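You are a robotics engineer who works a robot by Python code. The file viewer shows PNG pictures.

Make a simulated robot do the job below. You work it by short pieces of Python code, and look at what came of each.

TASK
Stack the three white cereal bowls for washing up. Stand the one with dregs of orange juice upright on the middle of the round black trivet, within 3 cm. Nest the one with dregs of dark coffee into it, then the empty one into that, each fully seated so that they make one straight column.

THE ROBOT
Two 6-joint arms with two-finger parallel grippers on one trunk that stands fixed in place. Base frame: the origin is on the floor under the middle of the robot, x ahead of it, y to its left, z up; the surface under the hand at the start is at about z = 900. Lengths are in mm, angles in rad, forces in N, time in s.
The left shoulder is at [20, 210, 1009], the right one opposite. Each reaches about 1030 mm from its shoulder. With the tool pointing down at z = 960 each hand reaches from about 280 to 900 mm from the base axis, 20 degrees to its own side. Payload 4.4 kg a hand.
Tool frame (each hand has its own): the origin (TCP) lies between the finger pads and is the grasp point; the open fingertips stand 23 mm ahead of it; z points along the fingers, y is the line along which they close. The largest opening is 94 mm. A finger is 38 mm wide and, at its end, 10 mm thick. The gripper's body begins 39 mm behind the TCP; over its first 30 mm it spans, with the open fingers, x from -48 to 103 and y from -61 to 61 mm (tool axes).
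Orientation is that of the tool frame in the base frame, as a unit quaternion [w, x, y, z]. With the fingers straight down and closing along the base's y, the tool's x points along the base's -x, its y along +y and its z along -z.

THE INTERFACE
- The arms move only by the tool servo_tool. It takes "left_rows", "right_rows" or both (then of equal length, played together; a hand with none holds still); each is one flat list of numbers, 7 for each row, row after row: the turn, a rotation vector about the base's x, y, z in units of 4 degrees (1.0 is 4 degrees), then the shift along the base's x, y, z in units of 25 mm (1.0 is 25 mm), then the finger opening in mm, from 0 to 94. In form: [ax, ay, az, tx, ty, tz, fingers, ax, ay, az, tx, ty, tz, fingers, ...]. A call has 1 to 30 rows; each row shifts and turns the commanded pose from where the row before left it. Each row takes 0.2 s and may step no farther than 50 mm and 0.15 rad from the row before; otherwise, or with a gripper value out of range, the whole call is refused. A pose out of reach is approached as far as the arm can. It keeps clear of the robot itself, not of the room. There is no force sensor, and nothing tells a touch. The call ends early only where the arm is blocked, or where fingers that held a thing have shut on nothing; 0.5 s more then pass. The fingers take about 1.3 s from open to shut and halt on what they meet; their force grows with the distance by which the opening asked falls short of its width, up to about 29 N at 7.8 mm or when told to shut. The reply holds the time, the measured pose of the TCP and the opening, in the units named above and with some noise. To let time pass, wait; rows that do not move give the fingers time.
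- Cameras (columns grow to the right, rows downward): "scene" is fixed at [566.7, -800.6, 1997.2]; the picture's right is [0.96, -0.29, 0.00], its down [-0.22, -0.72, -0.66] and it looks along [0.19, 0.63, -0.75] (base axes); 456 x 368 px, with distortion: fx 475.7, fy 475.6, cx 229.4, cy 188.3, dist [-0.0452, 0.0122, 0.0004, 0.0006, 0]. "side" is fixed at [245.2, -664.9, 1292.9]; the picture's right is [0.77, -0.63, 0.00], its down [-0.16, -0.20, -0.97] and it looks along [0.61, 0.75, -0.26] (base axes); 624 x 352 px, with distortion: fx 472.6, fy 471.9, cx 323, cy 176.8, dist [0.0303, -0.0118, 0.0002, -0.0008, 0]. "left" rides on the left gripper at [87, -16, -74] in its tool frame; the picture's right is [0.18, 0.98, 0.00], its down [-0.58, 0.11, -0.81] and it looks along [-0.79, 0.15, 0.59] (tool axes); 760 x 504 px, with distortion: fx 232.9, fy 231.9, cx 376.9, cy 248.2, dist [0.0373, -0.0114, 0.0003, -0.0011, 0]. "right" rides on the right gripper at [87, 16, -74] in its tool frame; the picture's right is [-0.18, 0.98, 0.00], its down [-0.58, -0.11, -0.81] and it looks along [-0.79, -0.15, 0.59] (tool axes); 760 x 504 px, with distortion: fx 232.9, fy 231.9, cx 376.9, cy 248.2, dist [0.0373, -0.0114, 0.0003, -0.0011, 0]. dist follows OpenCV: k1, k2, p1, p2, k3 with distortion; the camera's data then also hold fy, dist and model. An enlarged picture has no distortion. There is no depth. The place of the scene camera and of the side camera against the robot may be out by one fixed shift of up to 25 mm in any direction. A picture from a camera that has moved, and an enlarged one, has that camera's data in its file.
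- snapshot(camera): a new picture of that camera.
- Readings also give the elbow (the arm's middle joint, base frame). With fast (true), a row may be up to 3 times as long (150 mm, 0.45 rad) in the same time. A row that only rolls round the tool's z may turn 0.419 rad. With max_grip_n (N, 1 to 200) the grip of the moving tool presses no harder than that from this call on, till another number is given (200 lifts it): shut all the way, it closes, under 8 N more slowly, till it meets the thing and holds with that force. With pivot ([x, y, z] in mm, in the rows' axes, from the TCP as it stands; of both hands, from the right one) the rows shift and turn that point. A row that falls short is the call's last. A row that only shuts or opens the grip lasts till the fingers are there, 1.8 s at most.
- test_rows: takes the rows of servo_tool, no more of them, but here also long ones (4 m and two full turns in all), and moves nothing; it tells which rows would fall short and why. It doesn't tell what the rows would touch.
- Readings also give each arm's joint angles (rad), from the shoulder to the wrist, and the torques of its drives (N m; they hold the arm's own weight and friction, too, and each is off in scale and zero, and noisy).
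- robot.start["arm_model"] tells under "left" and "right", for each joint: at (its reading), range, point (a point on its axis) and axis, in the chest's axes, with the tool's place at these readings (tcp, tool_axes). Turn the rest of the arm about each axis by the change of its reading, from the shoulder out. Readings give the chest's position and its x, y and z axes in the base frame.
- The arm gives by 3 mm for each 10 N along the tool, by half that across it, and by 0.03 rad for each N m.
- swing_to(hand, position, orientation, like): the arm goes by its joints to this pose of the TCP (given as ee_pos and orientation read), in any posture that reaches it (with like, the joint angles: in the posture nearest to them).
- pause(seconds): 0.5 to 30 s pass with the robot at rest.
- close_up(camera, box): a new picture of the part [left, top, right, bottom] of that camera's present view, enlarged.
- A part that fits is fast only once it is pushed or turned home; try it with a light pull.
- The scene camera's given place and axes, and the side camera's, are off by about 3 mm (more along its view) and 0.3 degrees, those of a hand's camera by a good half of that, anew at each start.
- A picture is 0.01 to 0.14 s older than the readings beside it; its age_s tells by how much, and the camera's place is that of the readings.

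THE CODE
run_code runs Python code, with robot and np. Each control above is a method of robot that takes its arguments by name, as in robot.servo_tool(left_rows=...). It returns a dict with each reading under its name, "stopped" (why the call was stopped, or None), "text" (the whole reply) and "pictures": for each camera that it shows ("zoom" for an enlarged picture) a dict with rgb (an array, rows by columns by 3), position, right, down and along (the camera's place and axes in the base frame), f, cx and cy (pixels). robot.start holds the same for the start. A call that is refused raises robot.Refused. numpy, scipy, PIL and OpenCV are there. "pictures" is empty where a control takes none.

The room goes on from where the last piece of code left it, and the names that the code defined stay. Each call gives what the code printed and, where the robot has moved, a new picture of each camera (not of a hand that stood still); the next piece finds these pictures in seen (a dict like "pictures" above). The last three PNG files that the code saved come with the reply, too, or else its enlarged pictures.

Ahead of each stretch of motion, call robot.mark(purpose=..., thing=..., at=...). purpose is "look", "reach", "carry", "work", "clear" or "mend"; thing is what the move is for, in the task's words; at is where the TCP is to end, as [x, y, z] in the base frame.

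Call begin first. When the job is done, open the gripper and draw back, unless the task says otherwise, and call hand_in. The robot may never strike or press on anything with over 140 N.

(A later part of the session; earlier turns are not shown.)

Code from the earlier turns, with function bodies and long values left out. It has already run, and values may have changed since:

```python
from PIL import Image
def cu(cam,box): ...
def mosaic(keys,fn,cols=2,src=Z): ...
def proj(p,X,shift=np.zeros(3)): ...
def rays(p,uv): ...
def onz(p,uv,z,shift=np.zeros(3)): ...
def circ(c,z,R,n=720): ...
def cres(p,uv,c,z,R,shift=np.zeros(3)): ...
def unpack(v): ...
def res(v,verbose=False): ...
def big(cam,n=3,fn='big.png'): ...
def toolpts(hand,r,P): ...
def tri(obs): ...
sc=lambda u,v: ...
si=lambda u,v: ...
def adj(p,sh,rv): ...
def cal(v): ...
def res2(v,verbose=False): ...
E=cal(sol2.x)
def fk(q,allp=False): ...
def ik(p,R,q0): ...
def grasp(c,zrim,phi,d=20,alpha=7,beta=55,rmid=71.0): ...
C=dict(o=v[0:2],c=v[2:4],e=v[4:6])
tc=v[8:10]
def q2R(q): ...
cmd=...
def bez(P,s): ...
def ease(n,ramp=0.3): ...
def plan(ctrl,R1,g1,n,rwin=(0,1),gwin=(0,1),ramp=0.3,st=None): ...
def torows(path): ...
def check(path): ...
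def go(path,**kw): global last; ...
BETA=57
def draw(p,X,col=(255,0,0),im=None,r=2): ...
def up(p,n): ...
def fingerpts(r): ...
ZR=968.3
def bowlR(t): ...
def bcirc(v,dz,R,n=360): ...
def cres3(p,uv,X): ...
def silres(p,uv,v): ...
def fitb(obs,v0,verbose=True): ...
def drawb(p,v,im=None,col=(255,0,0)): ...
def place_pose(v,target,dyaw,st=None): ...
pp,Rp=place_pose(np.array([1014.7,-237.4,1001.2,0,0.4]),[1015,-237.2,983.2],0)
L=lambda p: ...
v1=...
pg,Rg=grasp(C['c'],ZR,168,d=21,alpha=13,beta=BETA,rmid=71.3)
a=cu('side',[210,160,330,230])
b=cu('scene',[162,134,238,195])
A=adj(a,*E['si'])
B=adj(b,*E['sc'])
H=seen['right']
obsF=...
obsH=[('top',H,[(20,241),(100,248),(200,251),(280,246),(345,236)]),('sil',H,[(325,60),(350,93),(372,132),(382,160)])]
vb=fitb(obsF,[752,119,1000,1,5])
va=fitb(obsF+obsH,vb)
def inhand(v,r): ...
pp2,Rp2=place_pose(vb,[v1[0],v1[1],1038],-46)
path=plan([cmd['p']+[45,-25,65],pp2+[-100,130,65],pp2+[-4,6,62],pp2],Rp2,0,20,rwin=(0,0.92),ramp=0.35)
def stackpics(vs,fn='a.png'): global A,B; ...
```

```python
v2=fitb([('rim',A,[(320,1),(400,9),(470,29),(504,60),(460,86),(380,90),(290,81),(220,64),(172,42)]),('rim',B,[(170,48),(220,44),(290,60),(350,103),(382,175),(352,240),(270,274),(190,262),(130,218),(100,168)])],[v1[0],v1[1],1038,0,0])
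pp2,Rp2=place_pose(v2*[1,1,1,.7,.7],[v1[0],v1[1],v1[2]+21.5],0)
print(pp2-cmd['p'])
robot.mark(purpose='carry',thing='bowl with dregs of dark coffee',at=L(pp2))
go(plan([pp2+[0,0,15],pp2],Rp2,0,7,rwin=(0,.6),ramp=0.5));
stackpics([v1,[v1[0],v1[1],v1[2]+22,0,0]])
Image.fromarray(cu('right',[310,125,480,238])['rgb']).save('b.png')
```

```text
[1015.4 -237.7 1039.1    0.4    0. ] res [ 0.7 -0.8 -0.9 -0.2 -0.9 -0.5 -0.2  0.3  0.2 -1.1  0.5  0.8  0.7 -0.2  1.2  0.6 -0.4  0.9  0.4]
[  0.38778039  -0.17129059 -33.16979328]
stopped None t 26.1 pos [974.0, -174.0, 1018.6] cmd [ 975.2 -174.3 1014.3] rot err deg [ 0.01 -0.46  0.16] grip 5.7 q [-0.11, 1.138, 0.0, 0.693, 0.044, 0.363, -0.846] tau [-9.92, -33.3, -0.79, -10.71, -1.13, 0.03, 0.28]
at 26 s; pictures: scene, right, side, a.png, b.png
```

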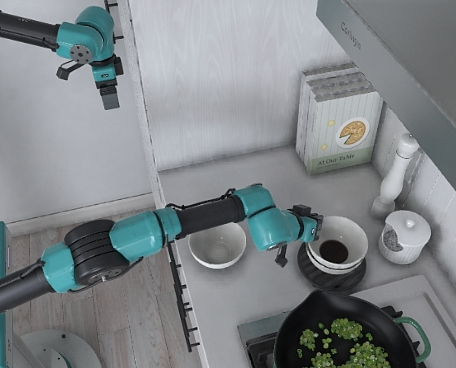

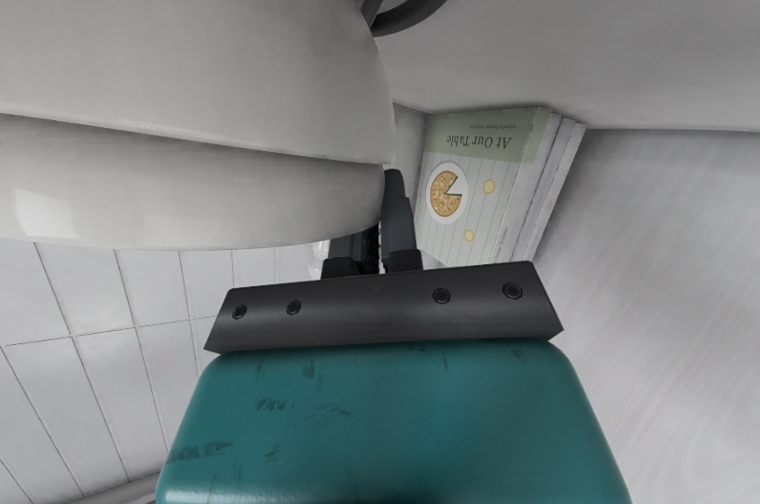

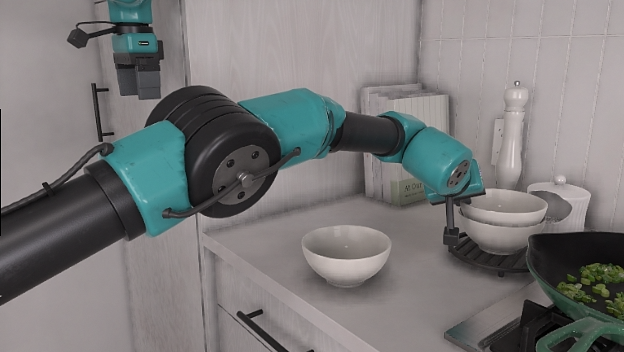

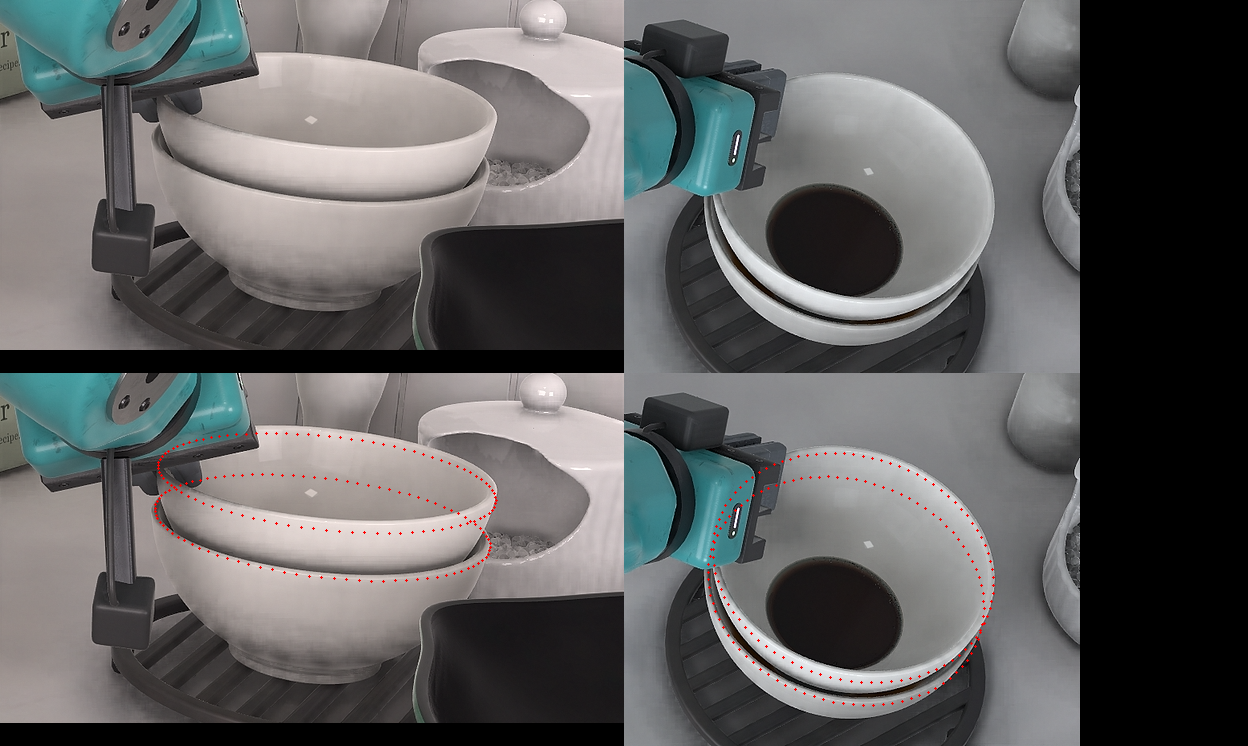

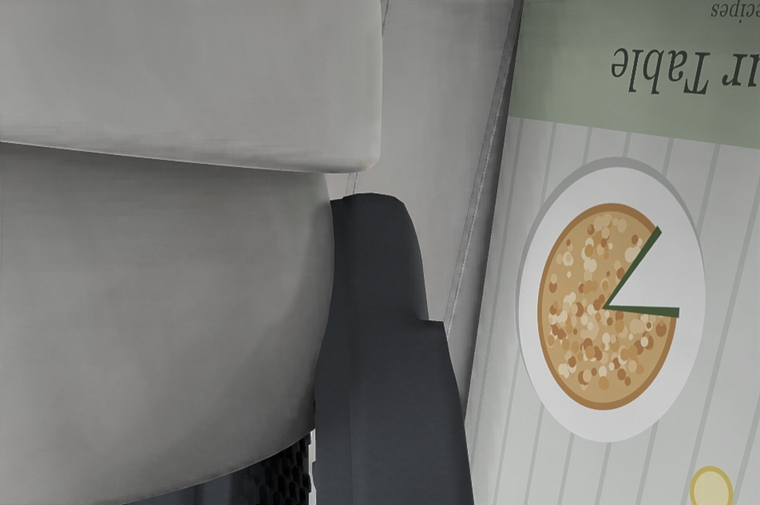

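```python
print('upper');v2=fitb([('rim',A,[(280,53),(370,60),(450,81),(497,117),(460,144),(380,151),(290,142),(210,122),(165,98)]),('rim',B,[(170,77),(210,73),(280,88),(340,130),(371,203),(340,267),(260,302),(180,289),(120,246),(92,197)])],[v1[0],v1[1],1011,0,0])
inhand(v2,last)
print('lower');vl=fitb([('rim',A,[(152,135),(165,158),(210,177),(290,196),(370,203),(450,196),(487,168)]),('foot',A,[(236,286),(270,302),(330,310),(370,303)]),('rim',B,[(81,205),(95,245),(130,286),(180,314),(250,327),(310,310),(345,280)])],v1)
inhand(vl,last)
hz=cu('right',[310,125,480,238])
im=draw(hz,fingerpts(last),(0,255,0))
mosaic([0,1],'b.png',src=[im,cu('side',[450,185,554,244])])
```

```text
upper
[1016.2 -236.7 1011.     0.3   -0. ] res [ 1.1  0.  -0.2 -1.  -0.6 -0.3  0.2  0.3  0.2 -0.5 -0.   0.  -0.3 -0.4  1.9  0.5 -0.3 -0.1 -0.6]
finger corners r,z [[69.3, -20.5], [78.7, -23.7], [63.9, -18.6]] alpha 19.1
lower
[1016.1 -236.1  984.4   -1.4    1. ] res [ 0.2 -0.4  0.4  0.  -0.3 -0.5 -0.3  0.2 -0.   0.   0.  -1.2 -0.1  0.3  0.7 -0.1  0.3 -0.4]
finger corners r,z [[68.6, 7.3], [78.1, 4.2], [63.2, 9.1]] alpha 18.3
at 26 s; pictures: b.png
```

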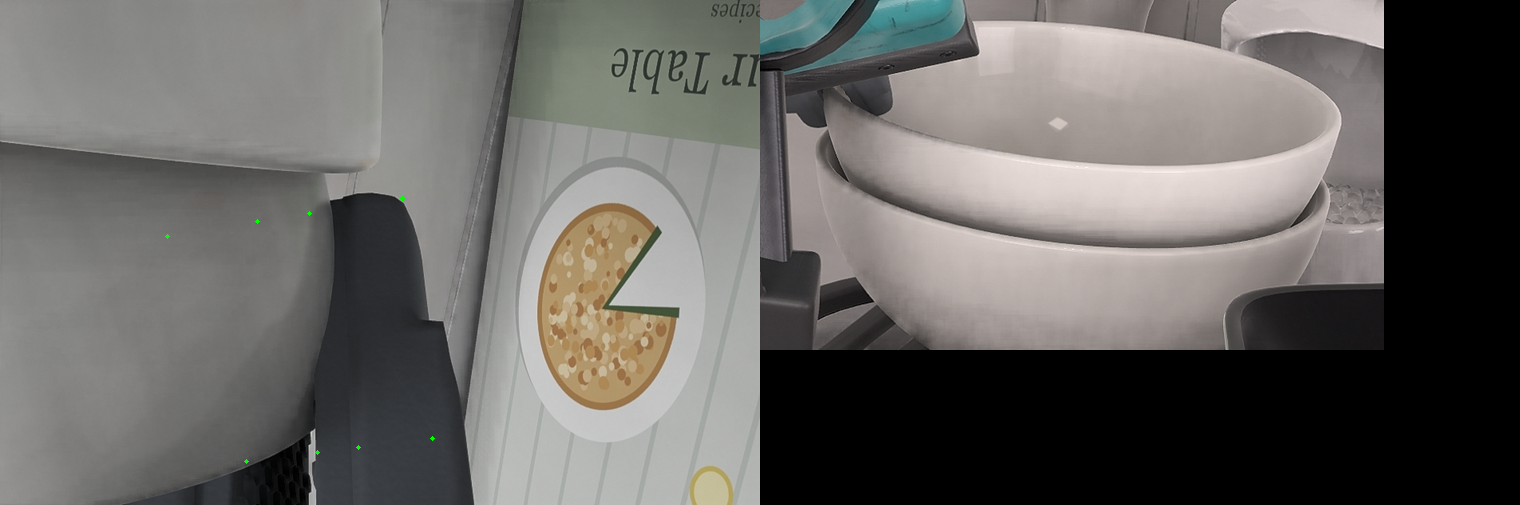

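```python
upp=cmd['p']+[-2,3,44]
robot.mark(purpose='clear',thing='bowl with dregs of dark coffee',at=L(upp))
w0=dict(p=cmd['p']+[0,0,3.8],R=cmd['R'],g=0.);w1=dict(w0,g=34.)
go([w0,w1]+plan([upp],cmd['R'],40,3,ramp=0.4,st=w1));
stackpics([v1,[v1[0],v1[1],v1[2]+26,0,0]])
```

```text
stopped None t 28.0 pos [973.1, -170.5, 1057.6] cmd [ 973.2 -171.3 1058.3] rot err deg [ 0.09 -0.05  0.23] grip 40.4 q [-0.131, 1.114, 0.0, 0.656, -0.005, 0.433, -0.787] tau [-13.4, -36.87, -0.91, -13.13, -0.86, -0.74, 0.39]
at 28 s; pictures: scene, right, side, a.png
```

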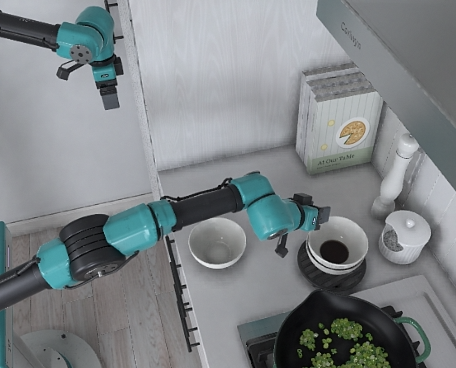

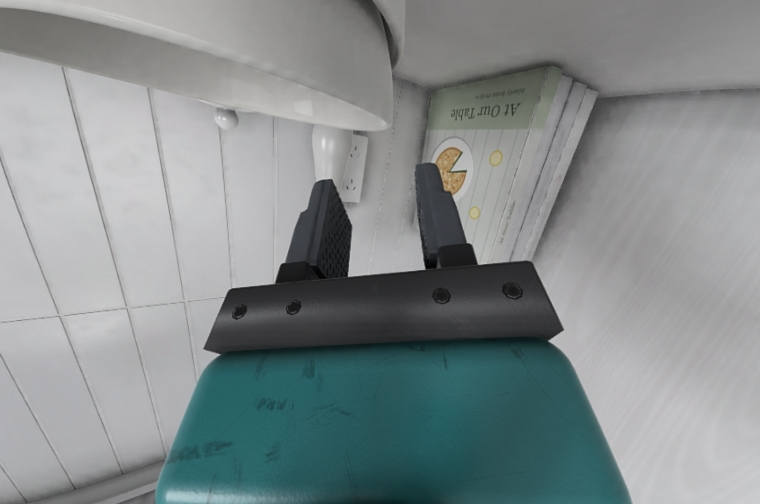

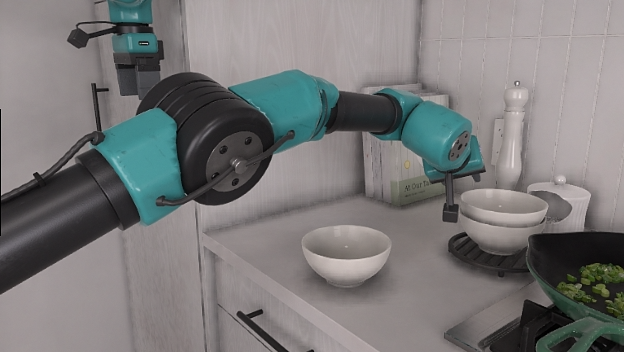

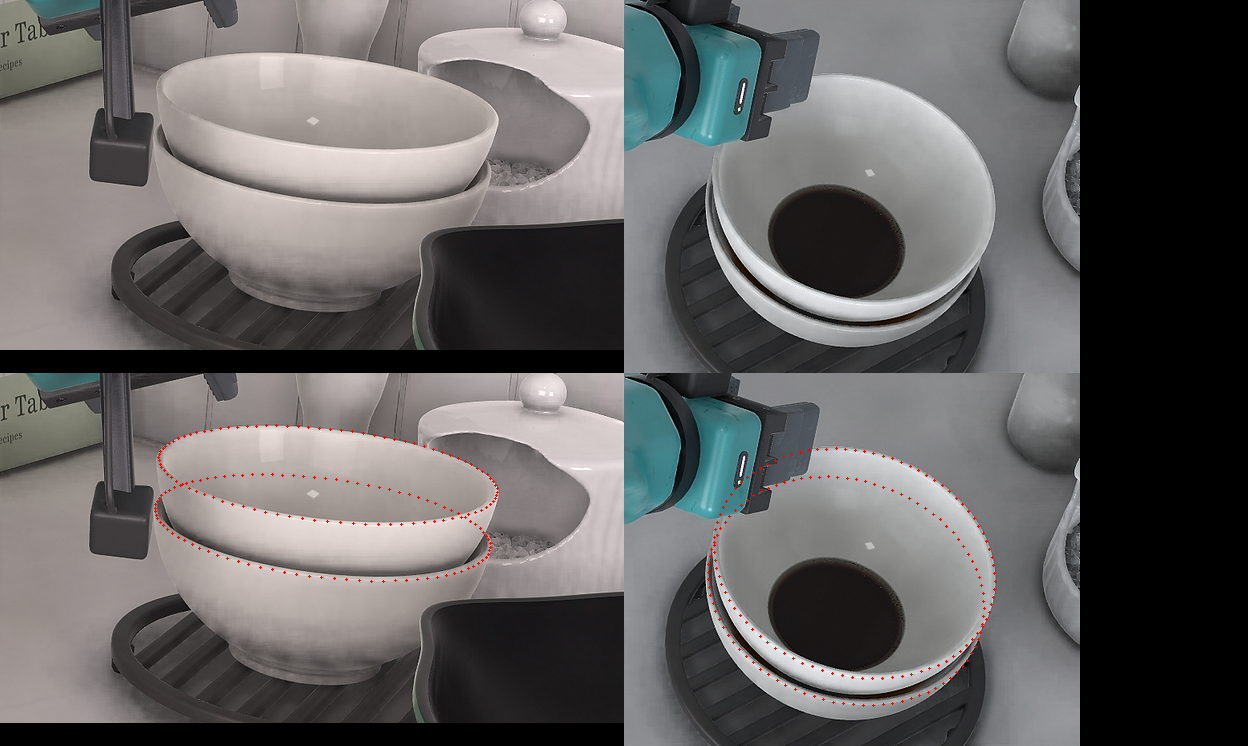

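```python
v2=fitb([('rim',A,[(157,85),(190,61),(280,52),(370,60),(450,81),(498,119),(460,146),(380,153),(290,143),(210,123)]),('rim',B,[(215,73),(280,87),(340,129),(372,203),(340,269),(260,303),(180,289),(120,245),(88,170)])],[v1[0],v1[1],1011,0,0])
def jp(path,q):
    Q=[q];em=0
    for w in path:
        q,e=ik(w['p'],w['R'],q);Q.append(q);em=max(em,e)
    Q=np.array(Q);return Q,em
for beta in(48,52,57):
  for phi in(125,140,155,170):
    pg,Rg=grasp(C['e'],ZR,phi,d=21,alpha=13,beta=beta,rmid=71.3);pre=pg+[0,0,42]
    p1=plan([cmd['p']+[-60,25,25],pre+[40,0,60],pre],Rg,44,12);Q1,e1=jp(p1+[dict(p=pg,R=Rg)],cmd['q'])
    pt,Rt=grasp(v2[:2],1062,122,d=21,alpha=18.5,beta=beta)
    p2=plan([pre+[40,-5,90],pt+[-90,30,55],pt+[-6,2,55],pt],Rt,0,16,st=p1[-1]);Q2,e2=jp(p2,Q1[-2])
    print(beta,phi,'q grasp',Q1[-1].round(2),'min j6',Q1[:,5].min().round(2),Q2[:,5].min().round(2),'max dq',np.abs(np.diff(Q1,axis=0)).max().round(2),np.abs(np.diff(Q2,axis=0)).max().round(2),'err',round(e1,1),round(e2,1),'min elbow',Q2[:,3].min().round(2))
```

```text
[1016.9 -236.7 1010.3    0.3   -0.3] res [-0.3  0.5  0.4  0.  -0.2 -1.2 -0.9 -0.5  0.5  0.6 -0.2 -0.3 -0.2 -0.4  1.5  0.2 -0.2  0.1 -1.3]
48 125 q grasp [-0.11  0.68  0.    1.93 -2.86  0.23  2.12] min j6 -0.05 0.08 max dq 1.57 0.56 err 16.2 5.9 min elbow 0.4
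48 140 q grasp [-0.21  0.66  0.    1.73  0.94  0.12 -1.79] min j6 0.1 0.09 max dq 0.43 0.23 err 0.0 0.0 min elbow 0.4
48 155 q grasp [-0.14  0.66  0.    1.7   0.88  0.37 -1.95] min j6 0.35 0.38 max dq 0.17 0.19 err 0.0 0.0 min elbow 0.39
48 170 q grasp [-0.09  0.67  0.    1.62  0.77  0.64 -2.04] min j6 0.42 0.57 max dq 0.16 0.18 err 0.0 0.0 min elbow 0.38
52 125 q grasp [-0.3   0.69  0.    1.81  0.55 -0.21 -1.16] min j6 -0.21 -0.18 max dq 2.14 0.5 err 27.3 104.8 min elbow 0.94
52 140 q grasp [-0.15  0.67  0.    1.71  1.34  0.19 -2.24] min j6 0.15 0.14 max dq 0.39 0.23 err 0.0 0.0 min elbow 0.5
52 155 q grasp [-0.11  0.66  0.    1.68  1.04  0.43 -2.12] min j6 0.35 0.4 max dq 0.17 0.16 err 0.0 0.0 min elbow 0.5
52 170 q grasp [-0.07  0.69  0.    1.61  0.86  0.69 -2.14] min j6 0.41 0.55 max dq 0.17 0.15 err 0.0 0.0 min elbow 0.49
57 125 q grasp [-0.3   0.7   0.    1.9   0.17 -0.35 -0.78] min j6 -0.35 -0.25 max dq 0.4 0.38 err 14.2 17.2 min elbow 0.56
57 140 q grasp [-0.09  0.68  0.    1.72  1.64  0.3  -2.57] min j6 0.19 0.2 max dq 0.3 0.22 err 0.0 0.0 min elbow 0.56
57 155 q grasp [-0.07  0.68  0.    1.68  1.2   0.5  -2.3 ] min j6 0.35 0.41 max dq 0.16 0.14 err 0.0 0.0 min elbow 0.55
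57 170 q grasp [-0.04  0.7   0.    1.59  0.97  0.75 -2.24] min j6 0.41 0.49 max dq 0.19 0.13 err 0.0 0.0 min elbow 0.54
at 28 s; pictures: none, as the robot has not moved
```

```python
pg,Rg=grasp(C['e']+[-1,1],ZR,155,d=21,alpha=13,beta=BETA,rmid=71.3);pre=pg+[-2,1,42]
path=plan([cmd['p']+[-80,30,22],pre+[35,-10,62],pre],Rg,44,12,rwin=(0,0.9))
for w in path:
    c=w['p']+w['R']@[113,16,-80];f=w['p']+w['R']@[19,32,23];print(w['p'].round(),c.round(),np.linalg.norm(c[:2]-C['e']).round(),f.round())
    assert c[2]>990 or np.linalg.norm(c[:2]-C['e'])>108
robot.mark(purpose='reach',thing='empty bowl',at=L(pg))
go(path);
H=robot.snapshot(camera='right')['pictures']['right']
H1=up(H,2);im=draw(H1,circ(C['e']+[-1,1],969,72.3,120),r=1);im=draw(H1,circ(C['e']+[-1,1],967,74.3,120),(0,0,255),im,r=1);im=draw(H1,fingerpts(last),(0,255,0),im)
Image.fromarray(im[:500,:1100]).save('b.png');print(H['position'],cmd['p']+cmd['R']@[87,16,-74])
```

```text
[ 966. -169. 1060.] [ 859. -240. 1007.] 168.0 [ 962. -146. 1023.]
[ 946. -162. 1064.] [ 842. -237. 1011.] 155.0 [ 941. -139. 1027.]
[ 917. -153. 1068.] [ 816. -234. 1015.] 136.0 [ 910. -130. 1031.]
[ 883. -143. 1071.] [ 788. -230. 1018.] 119.0 [ 875. -121. 1034.]
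[ 850. -134. 1071.] [ 760. -227. 1019.] 107.0 [ 839. -112. 1035.]
[ 816. -125. 1070.] [ 732. -224. 1018.] 102.0 [ 803. -104. 1034.]
[ 782. -117. 1067.] [ 705. -220. 1014.] 104.0 [ 768.  -96. 1031.]
[ 748. -109. 1061.] [ 678. -216. 1008.] 112.0 [ 733.  -88. 1026.]
[ 716. -101. 1052.] [ 652. -213.  998.] 125.0 [ 698.  -81. 1016.]
[ 689.  -94. 1038.] [ 631. -209.  984.] 138.0 [ 670.  -75. 1003.]
[ 673.  -90. 1024.] [ 615. -205.  970.] 148.0 [655. -71. 989.]
[ 669.  -89. 1018.] [ 611. -204.  964.] 151.0 [650. -70. 983.]
stopped None t 30.7 pos [668.2, -87.6, 1016.0] cmd [ 669.1  -88.7 1017.6] rot err deg [ 0.13  0.02 -0.18] grip 43.2 q [-0.11, 0.613, 0.0, 1.681, 1.107, 0.499, -2.155] tau [-8.92, -25.3, -1.04, -11.11, 0.43, 0.58, 0.46]
[ 615.  -184.4  983.5] [ 615.36670538 -184.44309451  982.14703534]
at 31 s; pictures: scene, right, side, b.png
```

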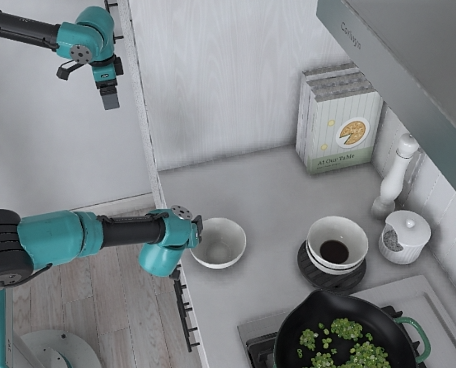

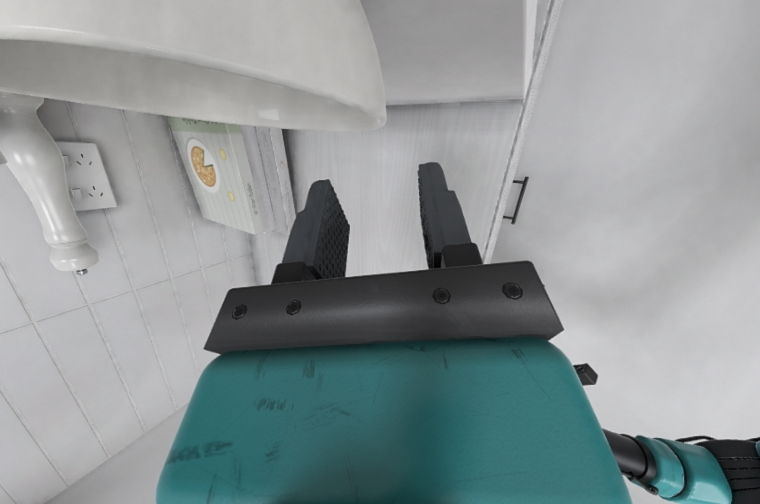

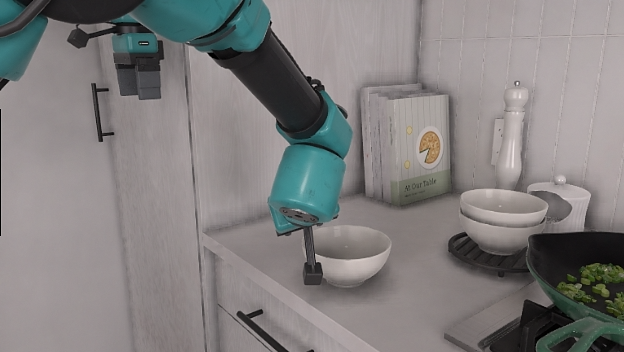

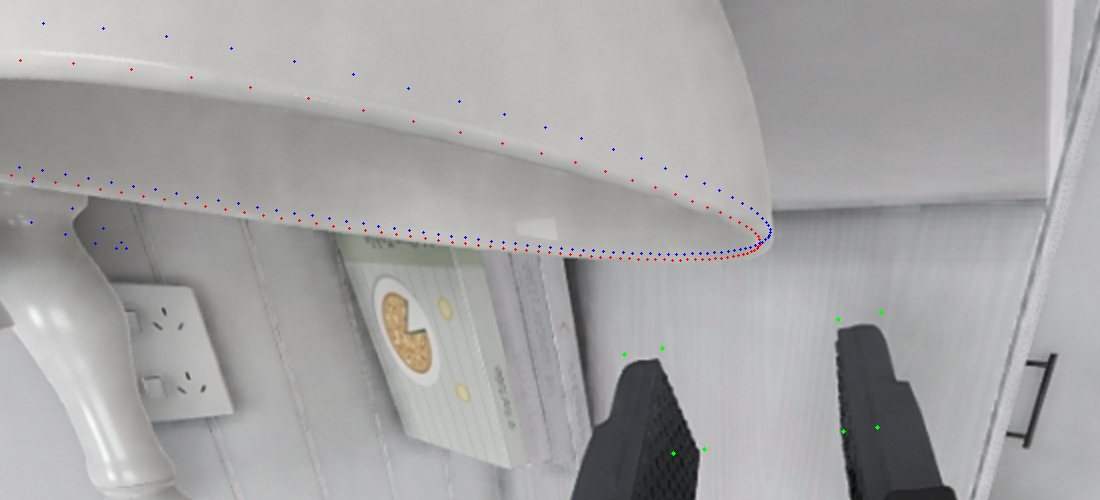

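```python
robot.mark(purpose='reach',thing='empty bowl',at=L(pg))
path=plan([pg],Rg,28,5,ramp=0.4)
path.append(dict(path[-1],g=0.))
r=go(path)
if 4.5<r['right_grip_width']<9 and r['stopped'] is None:
    robot.mark(purpose='carry',thing='empty bowl',at=L(pp2+[0,0,30]))
    go(plan([pg+[0,0,22],pg+[14,-4,42]],Rg,0,5,ramp=0.5))
A=adj(cu('side',[285,190,415,265]),*E['si']);B=adj(cu('scene',[186,204,262,265]),*E['sc'])
mosaic([0,1],'a.png',src=[A,B])
```

```text
stopped None t 32.7 pos [670.8, -89.5, 974.2] cmd [671.1 -89.7 975.6] rot err deg [ 0.13  0.02 -0.18] grip 6.3 q [-0.072, 0.677, 0.0, 1.681, 1.21, 0.499, -2.304] tau [-9.82, -26.59, -0.75, -9.13, 0.6, 0.81, 0.4]
stopped None t 34.0 pos [685.1, -93.7, 1017.3] cmd [ 685.1  -93.7 1017.6] rot err deg [ 0.13 -0.01  0.09] grip 6.2 q [-0.105, 0.635, 0.0, 1.632, 1.065, 0.517, -2.114] tau [-10.29, -28.49, -0.89, -12.02, 0.61, 0.42, 0.23]
at 34 s; pictures: scene, right, side, a.png
```

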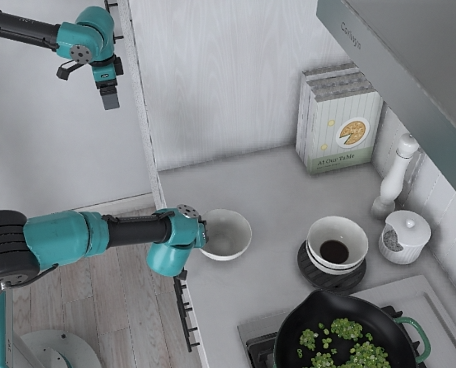

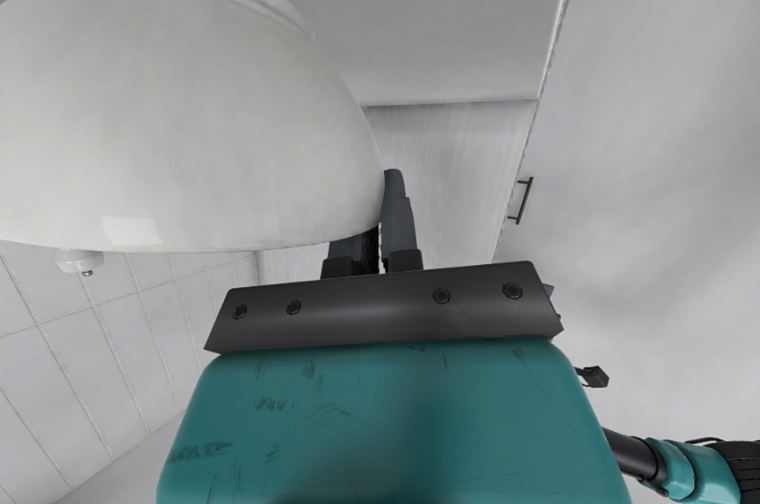

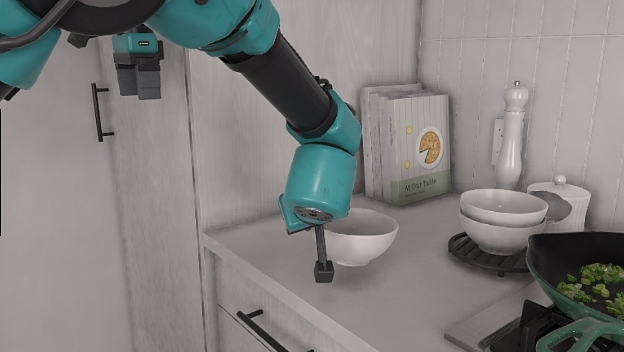

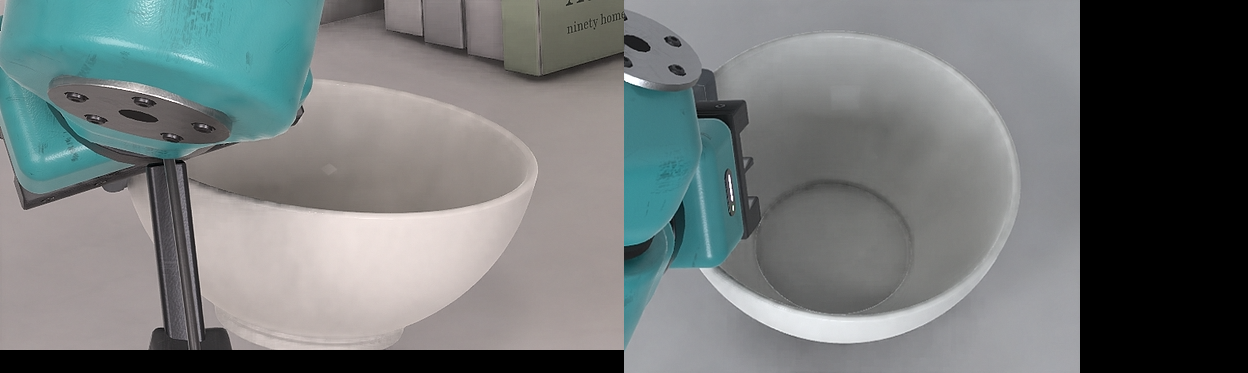

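```python
obsF=[('rim',A,[(320,80),(400,90),(480,116),(538,168),(490,207),(400,218),(300,212),(200,190)]),('rim',B,[(110,62),(210,32),(300,51),(365,100),(396,180),(370,255),(300,304),(220,318),(140,304),(85,270)])]
vb=fitb(obsF,[752,-125,1001,2,5]);inhand(vb,last)
cs=(v1[:2]+v2[:2])/2
pp3,Rp3=place_pose(vb,[cs[0],cs[1],1061],-33)
path=plan([cmd['p']+[40,-8,85],pp3+[-110,35,70],pp3+[-6,2,62],pp3],Rp3,0,16,rwin=(0,0.9),ramp=0.35)
check(path)
for w in path:
    D=w['R']@cmd['R'].T;c=w['p']+D@(vb[:3]-cmd['p']);d=np.linalg.norm(c[:2]-cs);print('d to stack',d.round(),'foot',(c[2]-68.3).round())
```

```text
[ 751.5 -124.9 1001.5    1.4    3.9] res [ 0.1 -0.2  0.5 -0.6 -0.8 -0.   0.4  0.3  0.5 -0.3 -0.2 -0.2 -0.3  0.3  1.3  1.  -0.7 -1.7]
finger corners r,z [[69.5, -17.6], [79.0, -20.5], [63.6, -15.8]] alpha 17.1
[ 687.  -94. 1021.] 0 step 4 0.01 [-0.11  0.63  0.    1.62  1.05  0.51 -2.09] 0.0 cam [ 635. -194.  969.]
[ 693.  -95. 1032.] 0 step 12 0.02 [-0.12  0.63  0.    1.61  1.02  0.5  -2.04] 0.0 cam [ 639. -194.  980.]
[ 705.  -98. 1047.] 0 step 19 0.03 [-0.13  0.62  0.    1.58  0.97  0.48 -1.96] 0.0 cam [ 648. -195.  995.]
[ 723. -103. 1064.] 0 step 25 0.04 [-0.14  0.62  0.    1.53  0.9   0.46 -1.84] 0.0 cam [ 661. -197. 1012.]
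[ 746. -108. 1080.] 0 step 29 0.05 [-0.16  0.63  0.    1.47  0.8   0.44 -1.71] 0.0 cam [ 680. -200. 1028.]
[ 772. -115. 1094.] 0 step 30 0.05 [-0.17  0.65  0.    1.4   0.7   0.42 -1.58] 0.0 cam [ 701. -203. 1042.]
[ 799. -122. 1105.] 0 step 30 0.05 [-0.17  0.69  0.    1.32  0.59  0.4  -1.44] 0.0 cam [ 724. -207. 1052.]
[ 827. -130. 1113.] 0 step 30 0.05 [-0.17  0.73  0.    1.24  0.47  0.4  -1.3 ] 0.0 cam [ 748. -210. 1061.]
[ 855. -138. 1118.] 0 step 30 0.05 [-0.17  0.77  0.    1.15  0.36  0.4  -1.16] 0.0 cam [ 772. -214. 1066.]
[ 884. -146. 1121.] 0 step 30 0.05 [-0.17  0.83  0.    1.04  0.25  0.4  -1.03] 0.0 cam [ 798. -218. 1068.]
[ 913. -155. 1119.] 0 step 30 0.05 [-0.17  0.9   0.    0.93  0.14  0.42 -0.91] 0.0 cam [ 823. -222. 1067.]
[ 939. -163. 1113.] 0 step 29 0.05 [-0.16  0.98  0.    0.8   0.05  0.45 -0.81] 0.0 cam [ 847. -226. 1061.]
[ 961. -169. 1102.] 0 step 25 0.04 [-0.15  1.05  0.    0.68 -0.01  0.47 -0.74] 0.0 cam [ 865. -228. 1049.]
[ 973. -173. 1087.] 0 step 19 0.0 [-0.14  1.11  0.    0.58  0.01  0.51 -0.77] 0.0 cam [ 877. -232. 1034.]
[ 976. -174. 1076.] 0 step 12 0.0 [-0.13  1.14  0.    0.56  0.02  0.51 -0.78] 0.0 cam [ 881. -233. 1023.]
[ 977. -174. 1072.] 0 step 4 0.0 [-0.13  1.14  0.    0.56  0.02  0.51 -0.79] 0.0 cam [ 882. -233. 1019.]
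every row is in reach
d to stack 286.0 foot 937.0
d to stack 280.0 foot 948.0
d to stack 268.0 foot 963.0
d to stack 250.0 foot 981.0
d to stack 227.0 foot 997.0
d to stack 202.0 foot 1011.0
d to stack 175.0 foot 1023.0
d to stack 147.0 foot 1031.0
d to stack 119.0 foot 1037.0
d to stack 91.0 foot 1040.0
d to stack 63.0 foot 1040.0
d to stack 37.0 foot 1034.0
d to stack 17.0 foot 1023.0
d to stack 5.0 foot 1008.0
d to stack 1.0 foot 997.0
d to stack 0.0 foot 993.0
at 34 s; pictures: scene, side
```

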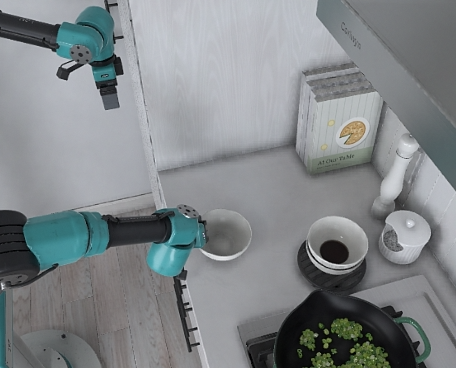

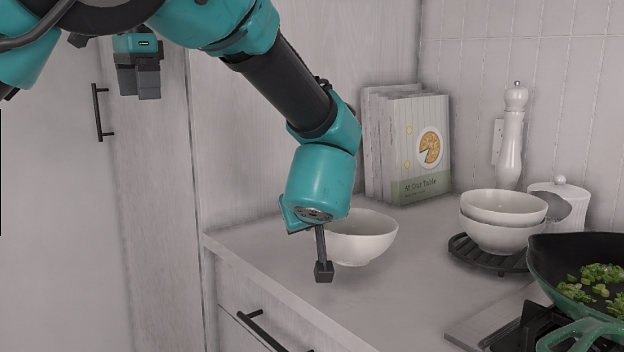

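```python
robot.mark(purpose='carry',thing='empty bowl',at=L(pp3-[0,0,25]))
go(path);
def stackpics(vs,fn='a.png'):
    global A,B
    A=adj(cu('side',[440,165,560,262]),*E['si']);B=adj(cu('scene',[295,197,380,280]),*E['sc'])
    ia=A['rgb'].copy();ib=B['rgb'].copy()
    for v in vs:
        draw(A,bcirc(np.array(v,float),-1.5,74.2,90),(255,0,0),ia,1);draw(B,bcirc(np.array(v,float),-1.5,74.2,90),(255,0,0),ib,1)
    mosaic([0,1,2,3],fn,src=[A,B,ia,ib])
stackpics([v1,v2,[cs[0],cs[1],1061,0,0]])
```

```text
stopped None t 37.5 pos [976.1, -173.4, 1071.0] cmd [ 977.  -174.3 1071.7] rot err deg [ 0.09 -0.09  0.16] grip 6.2 q [-0.129, 1.129, 0.0, 0.576, 0.031, 0.496, -0.794] tau [-14.74, -41.28, -1.05, -14.82, -1.2, -1.24, 0.27]
at 38 s; pictures: scene, right, side, a.png
```

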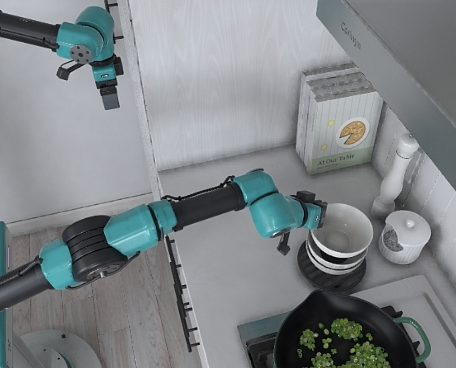

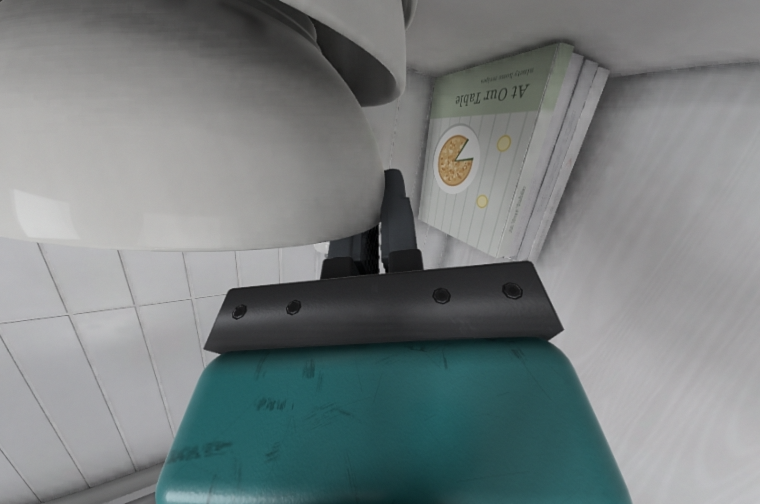

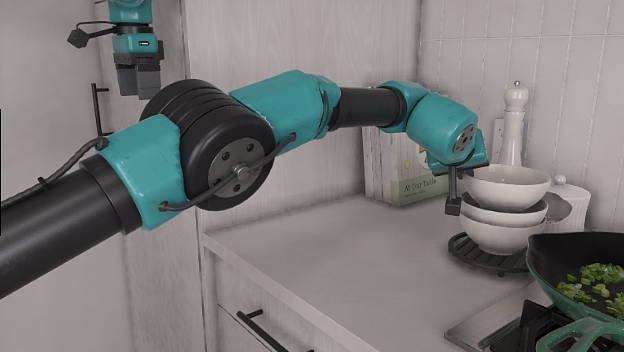

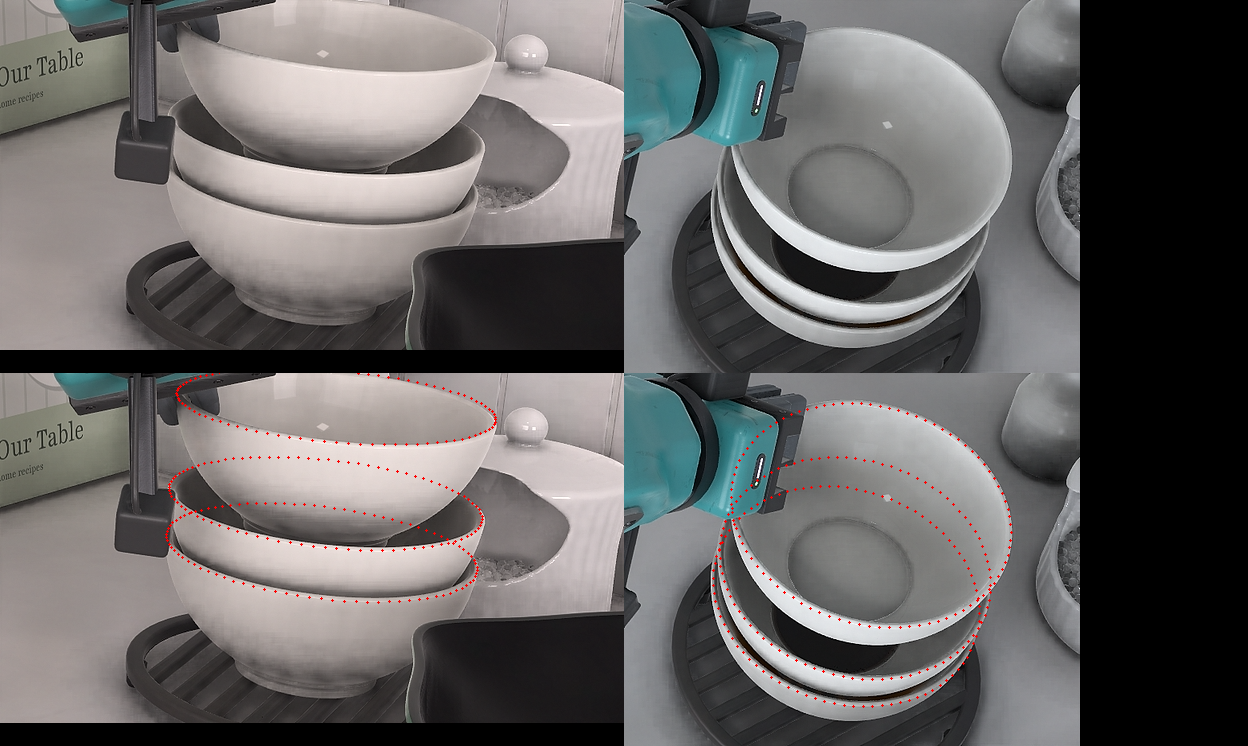

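```python
v3=fitb([('rim',A,[(400,3),(440,13),(475,28),(496,49),(460,71),(390,75),(310,68),(240,54),(190,35)]),('rim',B,[(185,30),(230,28),(295,44),(355,87),(388,158),(358,220),(280,254),(200,243),(140,200),(110,150)])],[cs[0],cs[1],1061,0,0])
inhand(v3,last)
assert np.linalg.norm(v3[:2]-cs)<4 and abs(v3[2]-1061)<4 and np.abs(v3[3:]).max()<2.5
pp3,Rp3=place_pose(v3,[cs[0],cs[1],v2[2]+25.3],0)
print(pp3-cmd['p'])
robot.mark(purpose='carry',thing='empty bowl',at=L(pp3))
go(plan([pp3+[0,0,12],pp3],Rp3,0,6,rwin=(0,.6),ramp=0.5));
stackpics([v1,v2,[cs[0],cs[1],v2[2]+26,0,0]])
Image.fromarray(cu('right',[310,125,480,238])['rgb']).save('b.png')
```

```text
[1016.  -237.3 1061.4    1.4   -0.4] res [-0.4 -0.4  0.1 -0.6 -0.9 -0.3  0.2  0.1 -0.3 -1.4  0.3  1.2  1.1 -1.   1.2  0.6 -0.2  0.8  0.1]
finger corners r,z [[70.2, -19.9], [79.6, -23.0], [64.3, -17.9]] alpha 18.1
[  0.36542477   0.19820037 -27.08435249]
stopped None t 39.2 pos [978.2, -173.5, 1044.8] cmd [ 977.4 -174.1 1044.7] rot err deg [-0.01 -0.23  0.22] grip 6.1 q [-0.122, 1.141, 0.0, 0.618, 0.007, 0.449, -0.798] tau [-14.16, -39.56, -0.99, -13.9, -1.11, -0.96, 0.23]
at 39 s; pictures: scene, right, side, a.png, b.png
```

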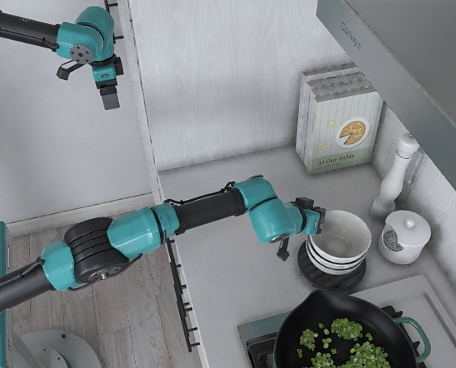

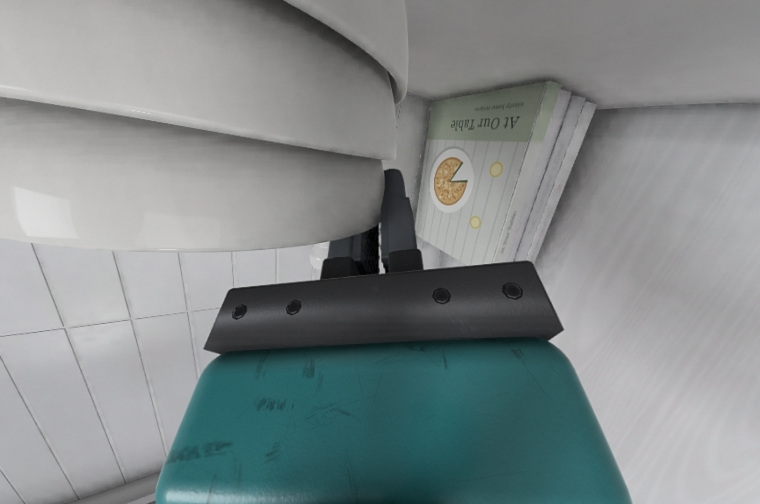

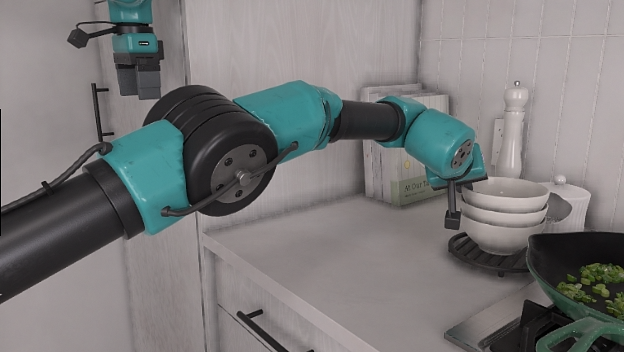

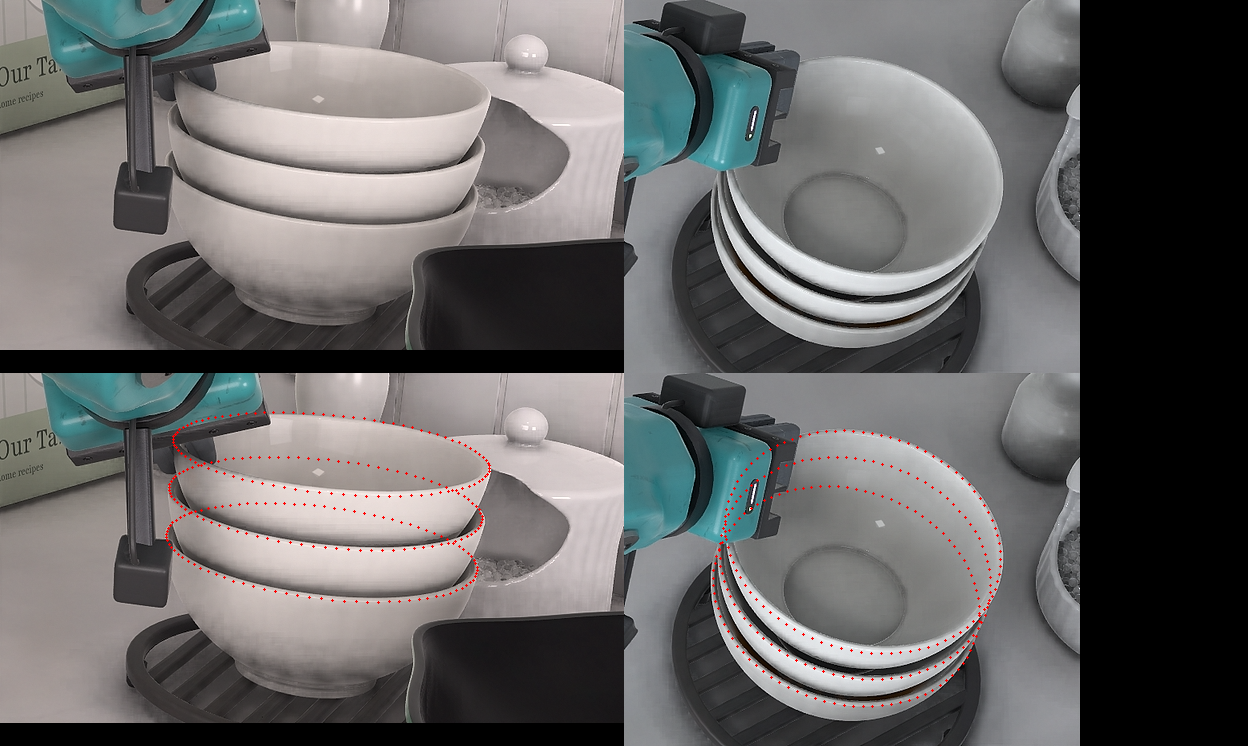

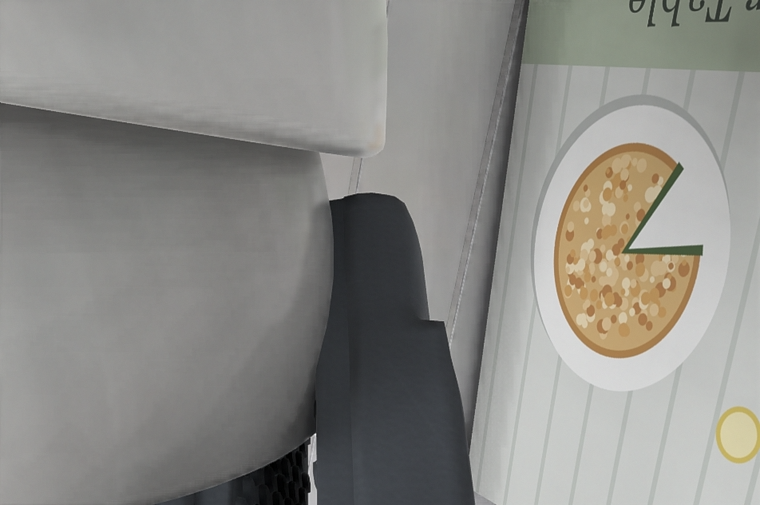

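```python
end=np.array([820.,-160.,1160.])
robot.mark(purpose='clear',thing='empty bowl',at=L(end))
w1=dict(p=cmd['p'].copy(),R=cmd['R'],g=34.)
path=[w1]+plan([cmd['p']+[-2,3,75],cmd['p']+[-15,8,105],end],cmd['R'],80,10,gwin=(0.25,1),ramp=0.4,st=w1)
for w in path:print((w['p']-cmd['p']).round(),round(w['g']))
t=robot.test_rows(right_rows=torows(path))['text'];print(t);assert 'every row is in reach' in t
go(path);
stackpics([v1,v2,[cs[0],cs[1],v2[2]+26,0,0]])
```

```text
[0. 0. 0.] 34
[-0.  0.  6.] 34
[-1.  1. 24.] 34
[-6.  3. 50.] 34
[-21.   5.  77.] 41
[-47.   8.  95.] 49
[-77.  10. 104.] 58
[-107.   12.  110.] 66
[-134.   13.  113.] 74
[-151.   14.  115.] 78
[-157.   14.  115.] 80
every row is in reach
stopped None t 42.3 pos [819.3, -158.9, 1160.3] cmd [ 820. -160. 1160.] rot err deg [ 0.25 -0.01  0.11] grip 78.5 q [-0.201, 0.614, 0.0, 1.534, -0.742, 0.087, 0.002] tau [-9.71, -27.71, -1.07, -12.89, -0.96, -0.74, 0.33]
at 42 s; pictures: scene, right, side, a.png
```

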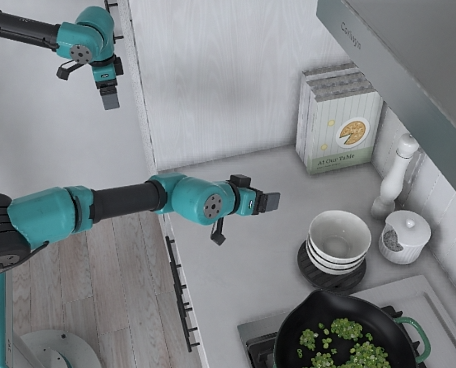

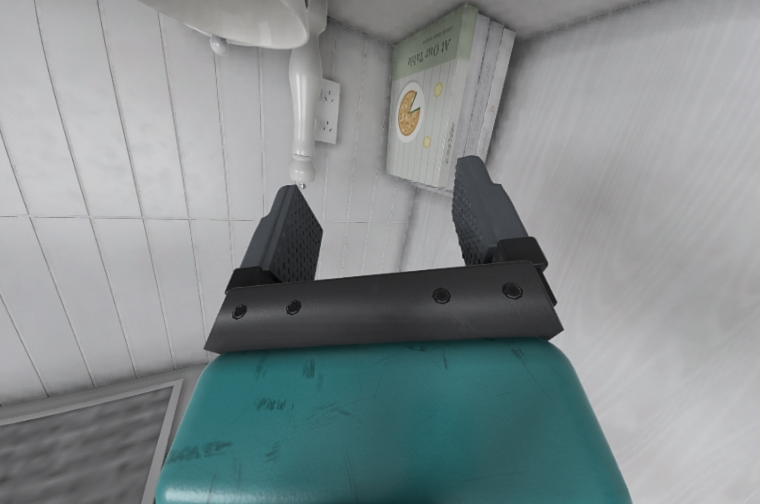

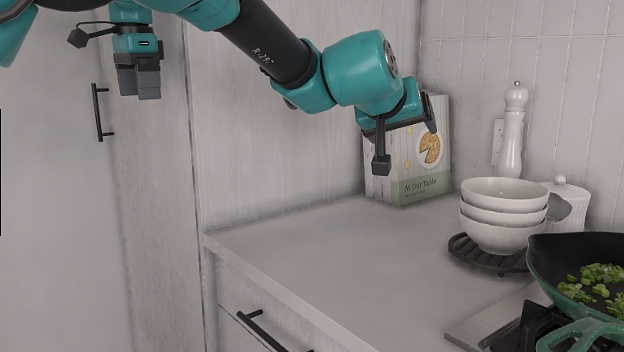

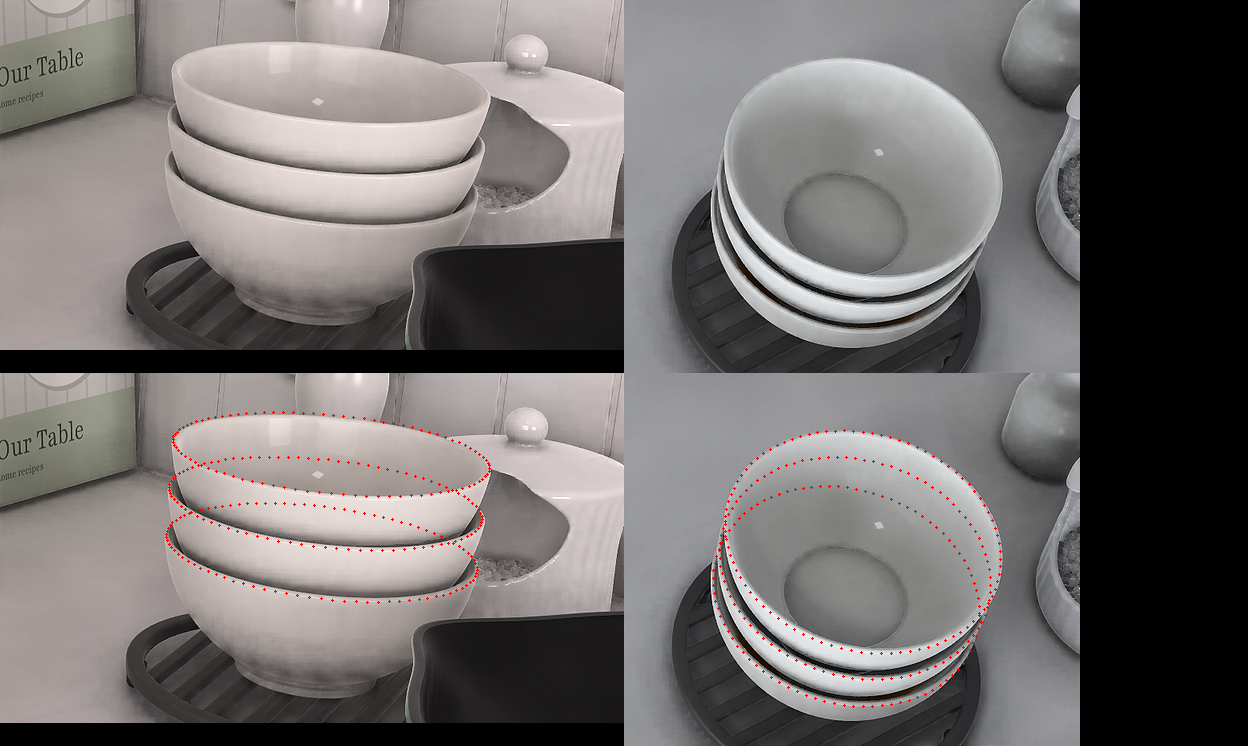

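```python
v3=fitb([('rim',A,[(171,70),(200,49),(280,41),(370,49),(450,68),(491,99),(455,121),(380,127),(290,119),(215,101)]),('rim',B,[(100,150),(125,97),(170,66),(215,58),(285,73),(345,115),(378,187),(348,247),(270,279),(190,268),(130,225)])],[cs[0],cs[1],1036,0,0])
print(v1.round(1),v2.round(1),v3.round(1),'trivet',tc.round(1))
mosaic([0,1,2,3],'a.png',src=[robot.start['pictures']['scene'],robot.snapshot(camera='scene')['pictures']['scene'],robot.start['pictures']['side'],robot.snapshot(camera='side')['pictures']['side']])
Image.fromarray(cu('left',[60,180,230,293])['rgb'][::-1,::-1]).save('b.png')
```

```text
[1016.5 -237.1 1034.8    0.1   -0.2] res [-0.7 -0.3 -0.2  0.2 -0.1 -1.2 -0.5 -0.2  0.1  0.  -0.3  1.2 -0.1 -0.4  0.5  0.6 -1.2  1.   1.1 -0.2  0.1]
[1015.8 -237.9  984.7    0.2    0.3] [1016.9 -236.7 1010.3    0.3   -0.3] [1016.5 -237.1 1034.8    0.1   -0.2] trivet [1017.  -237.1]
at 42 s; pictures: a.png, b.png
```

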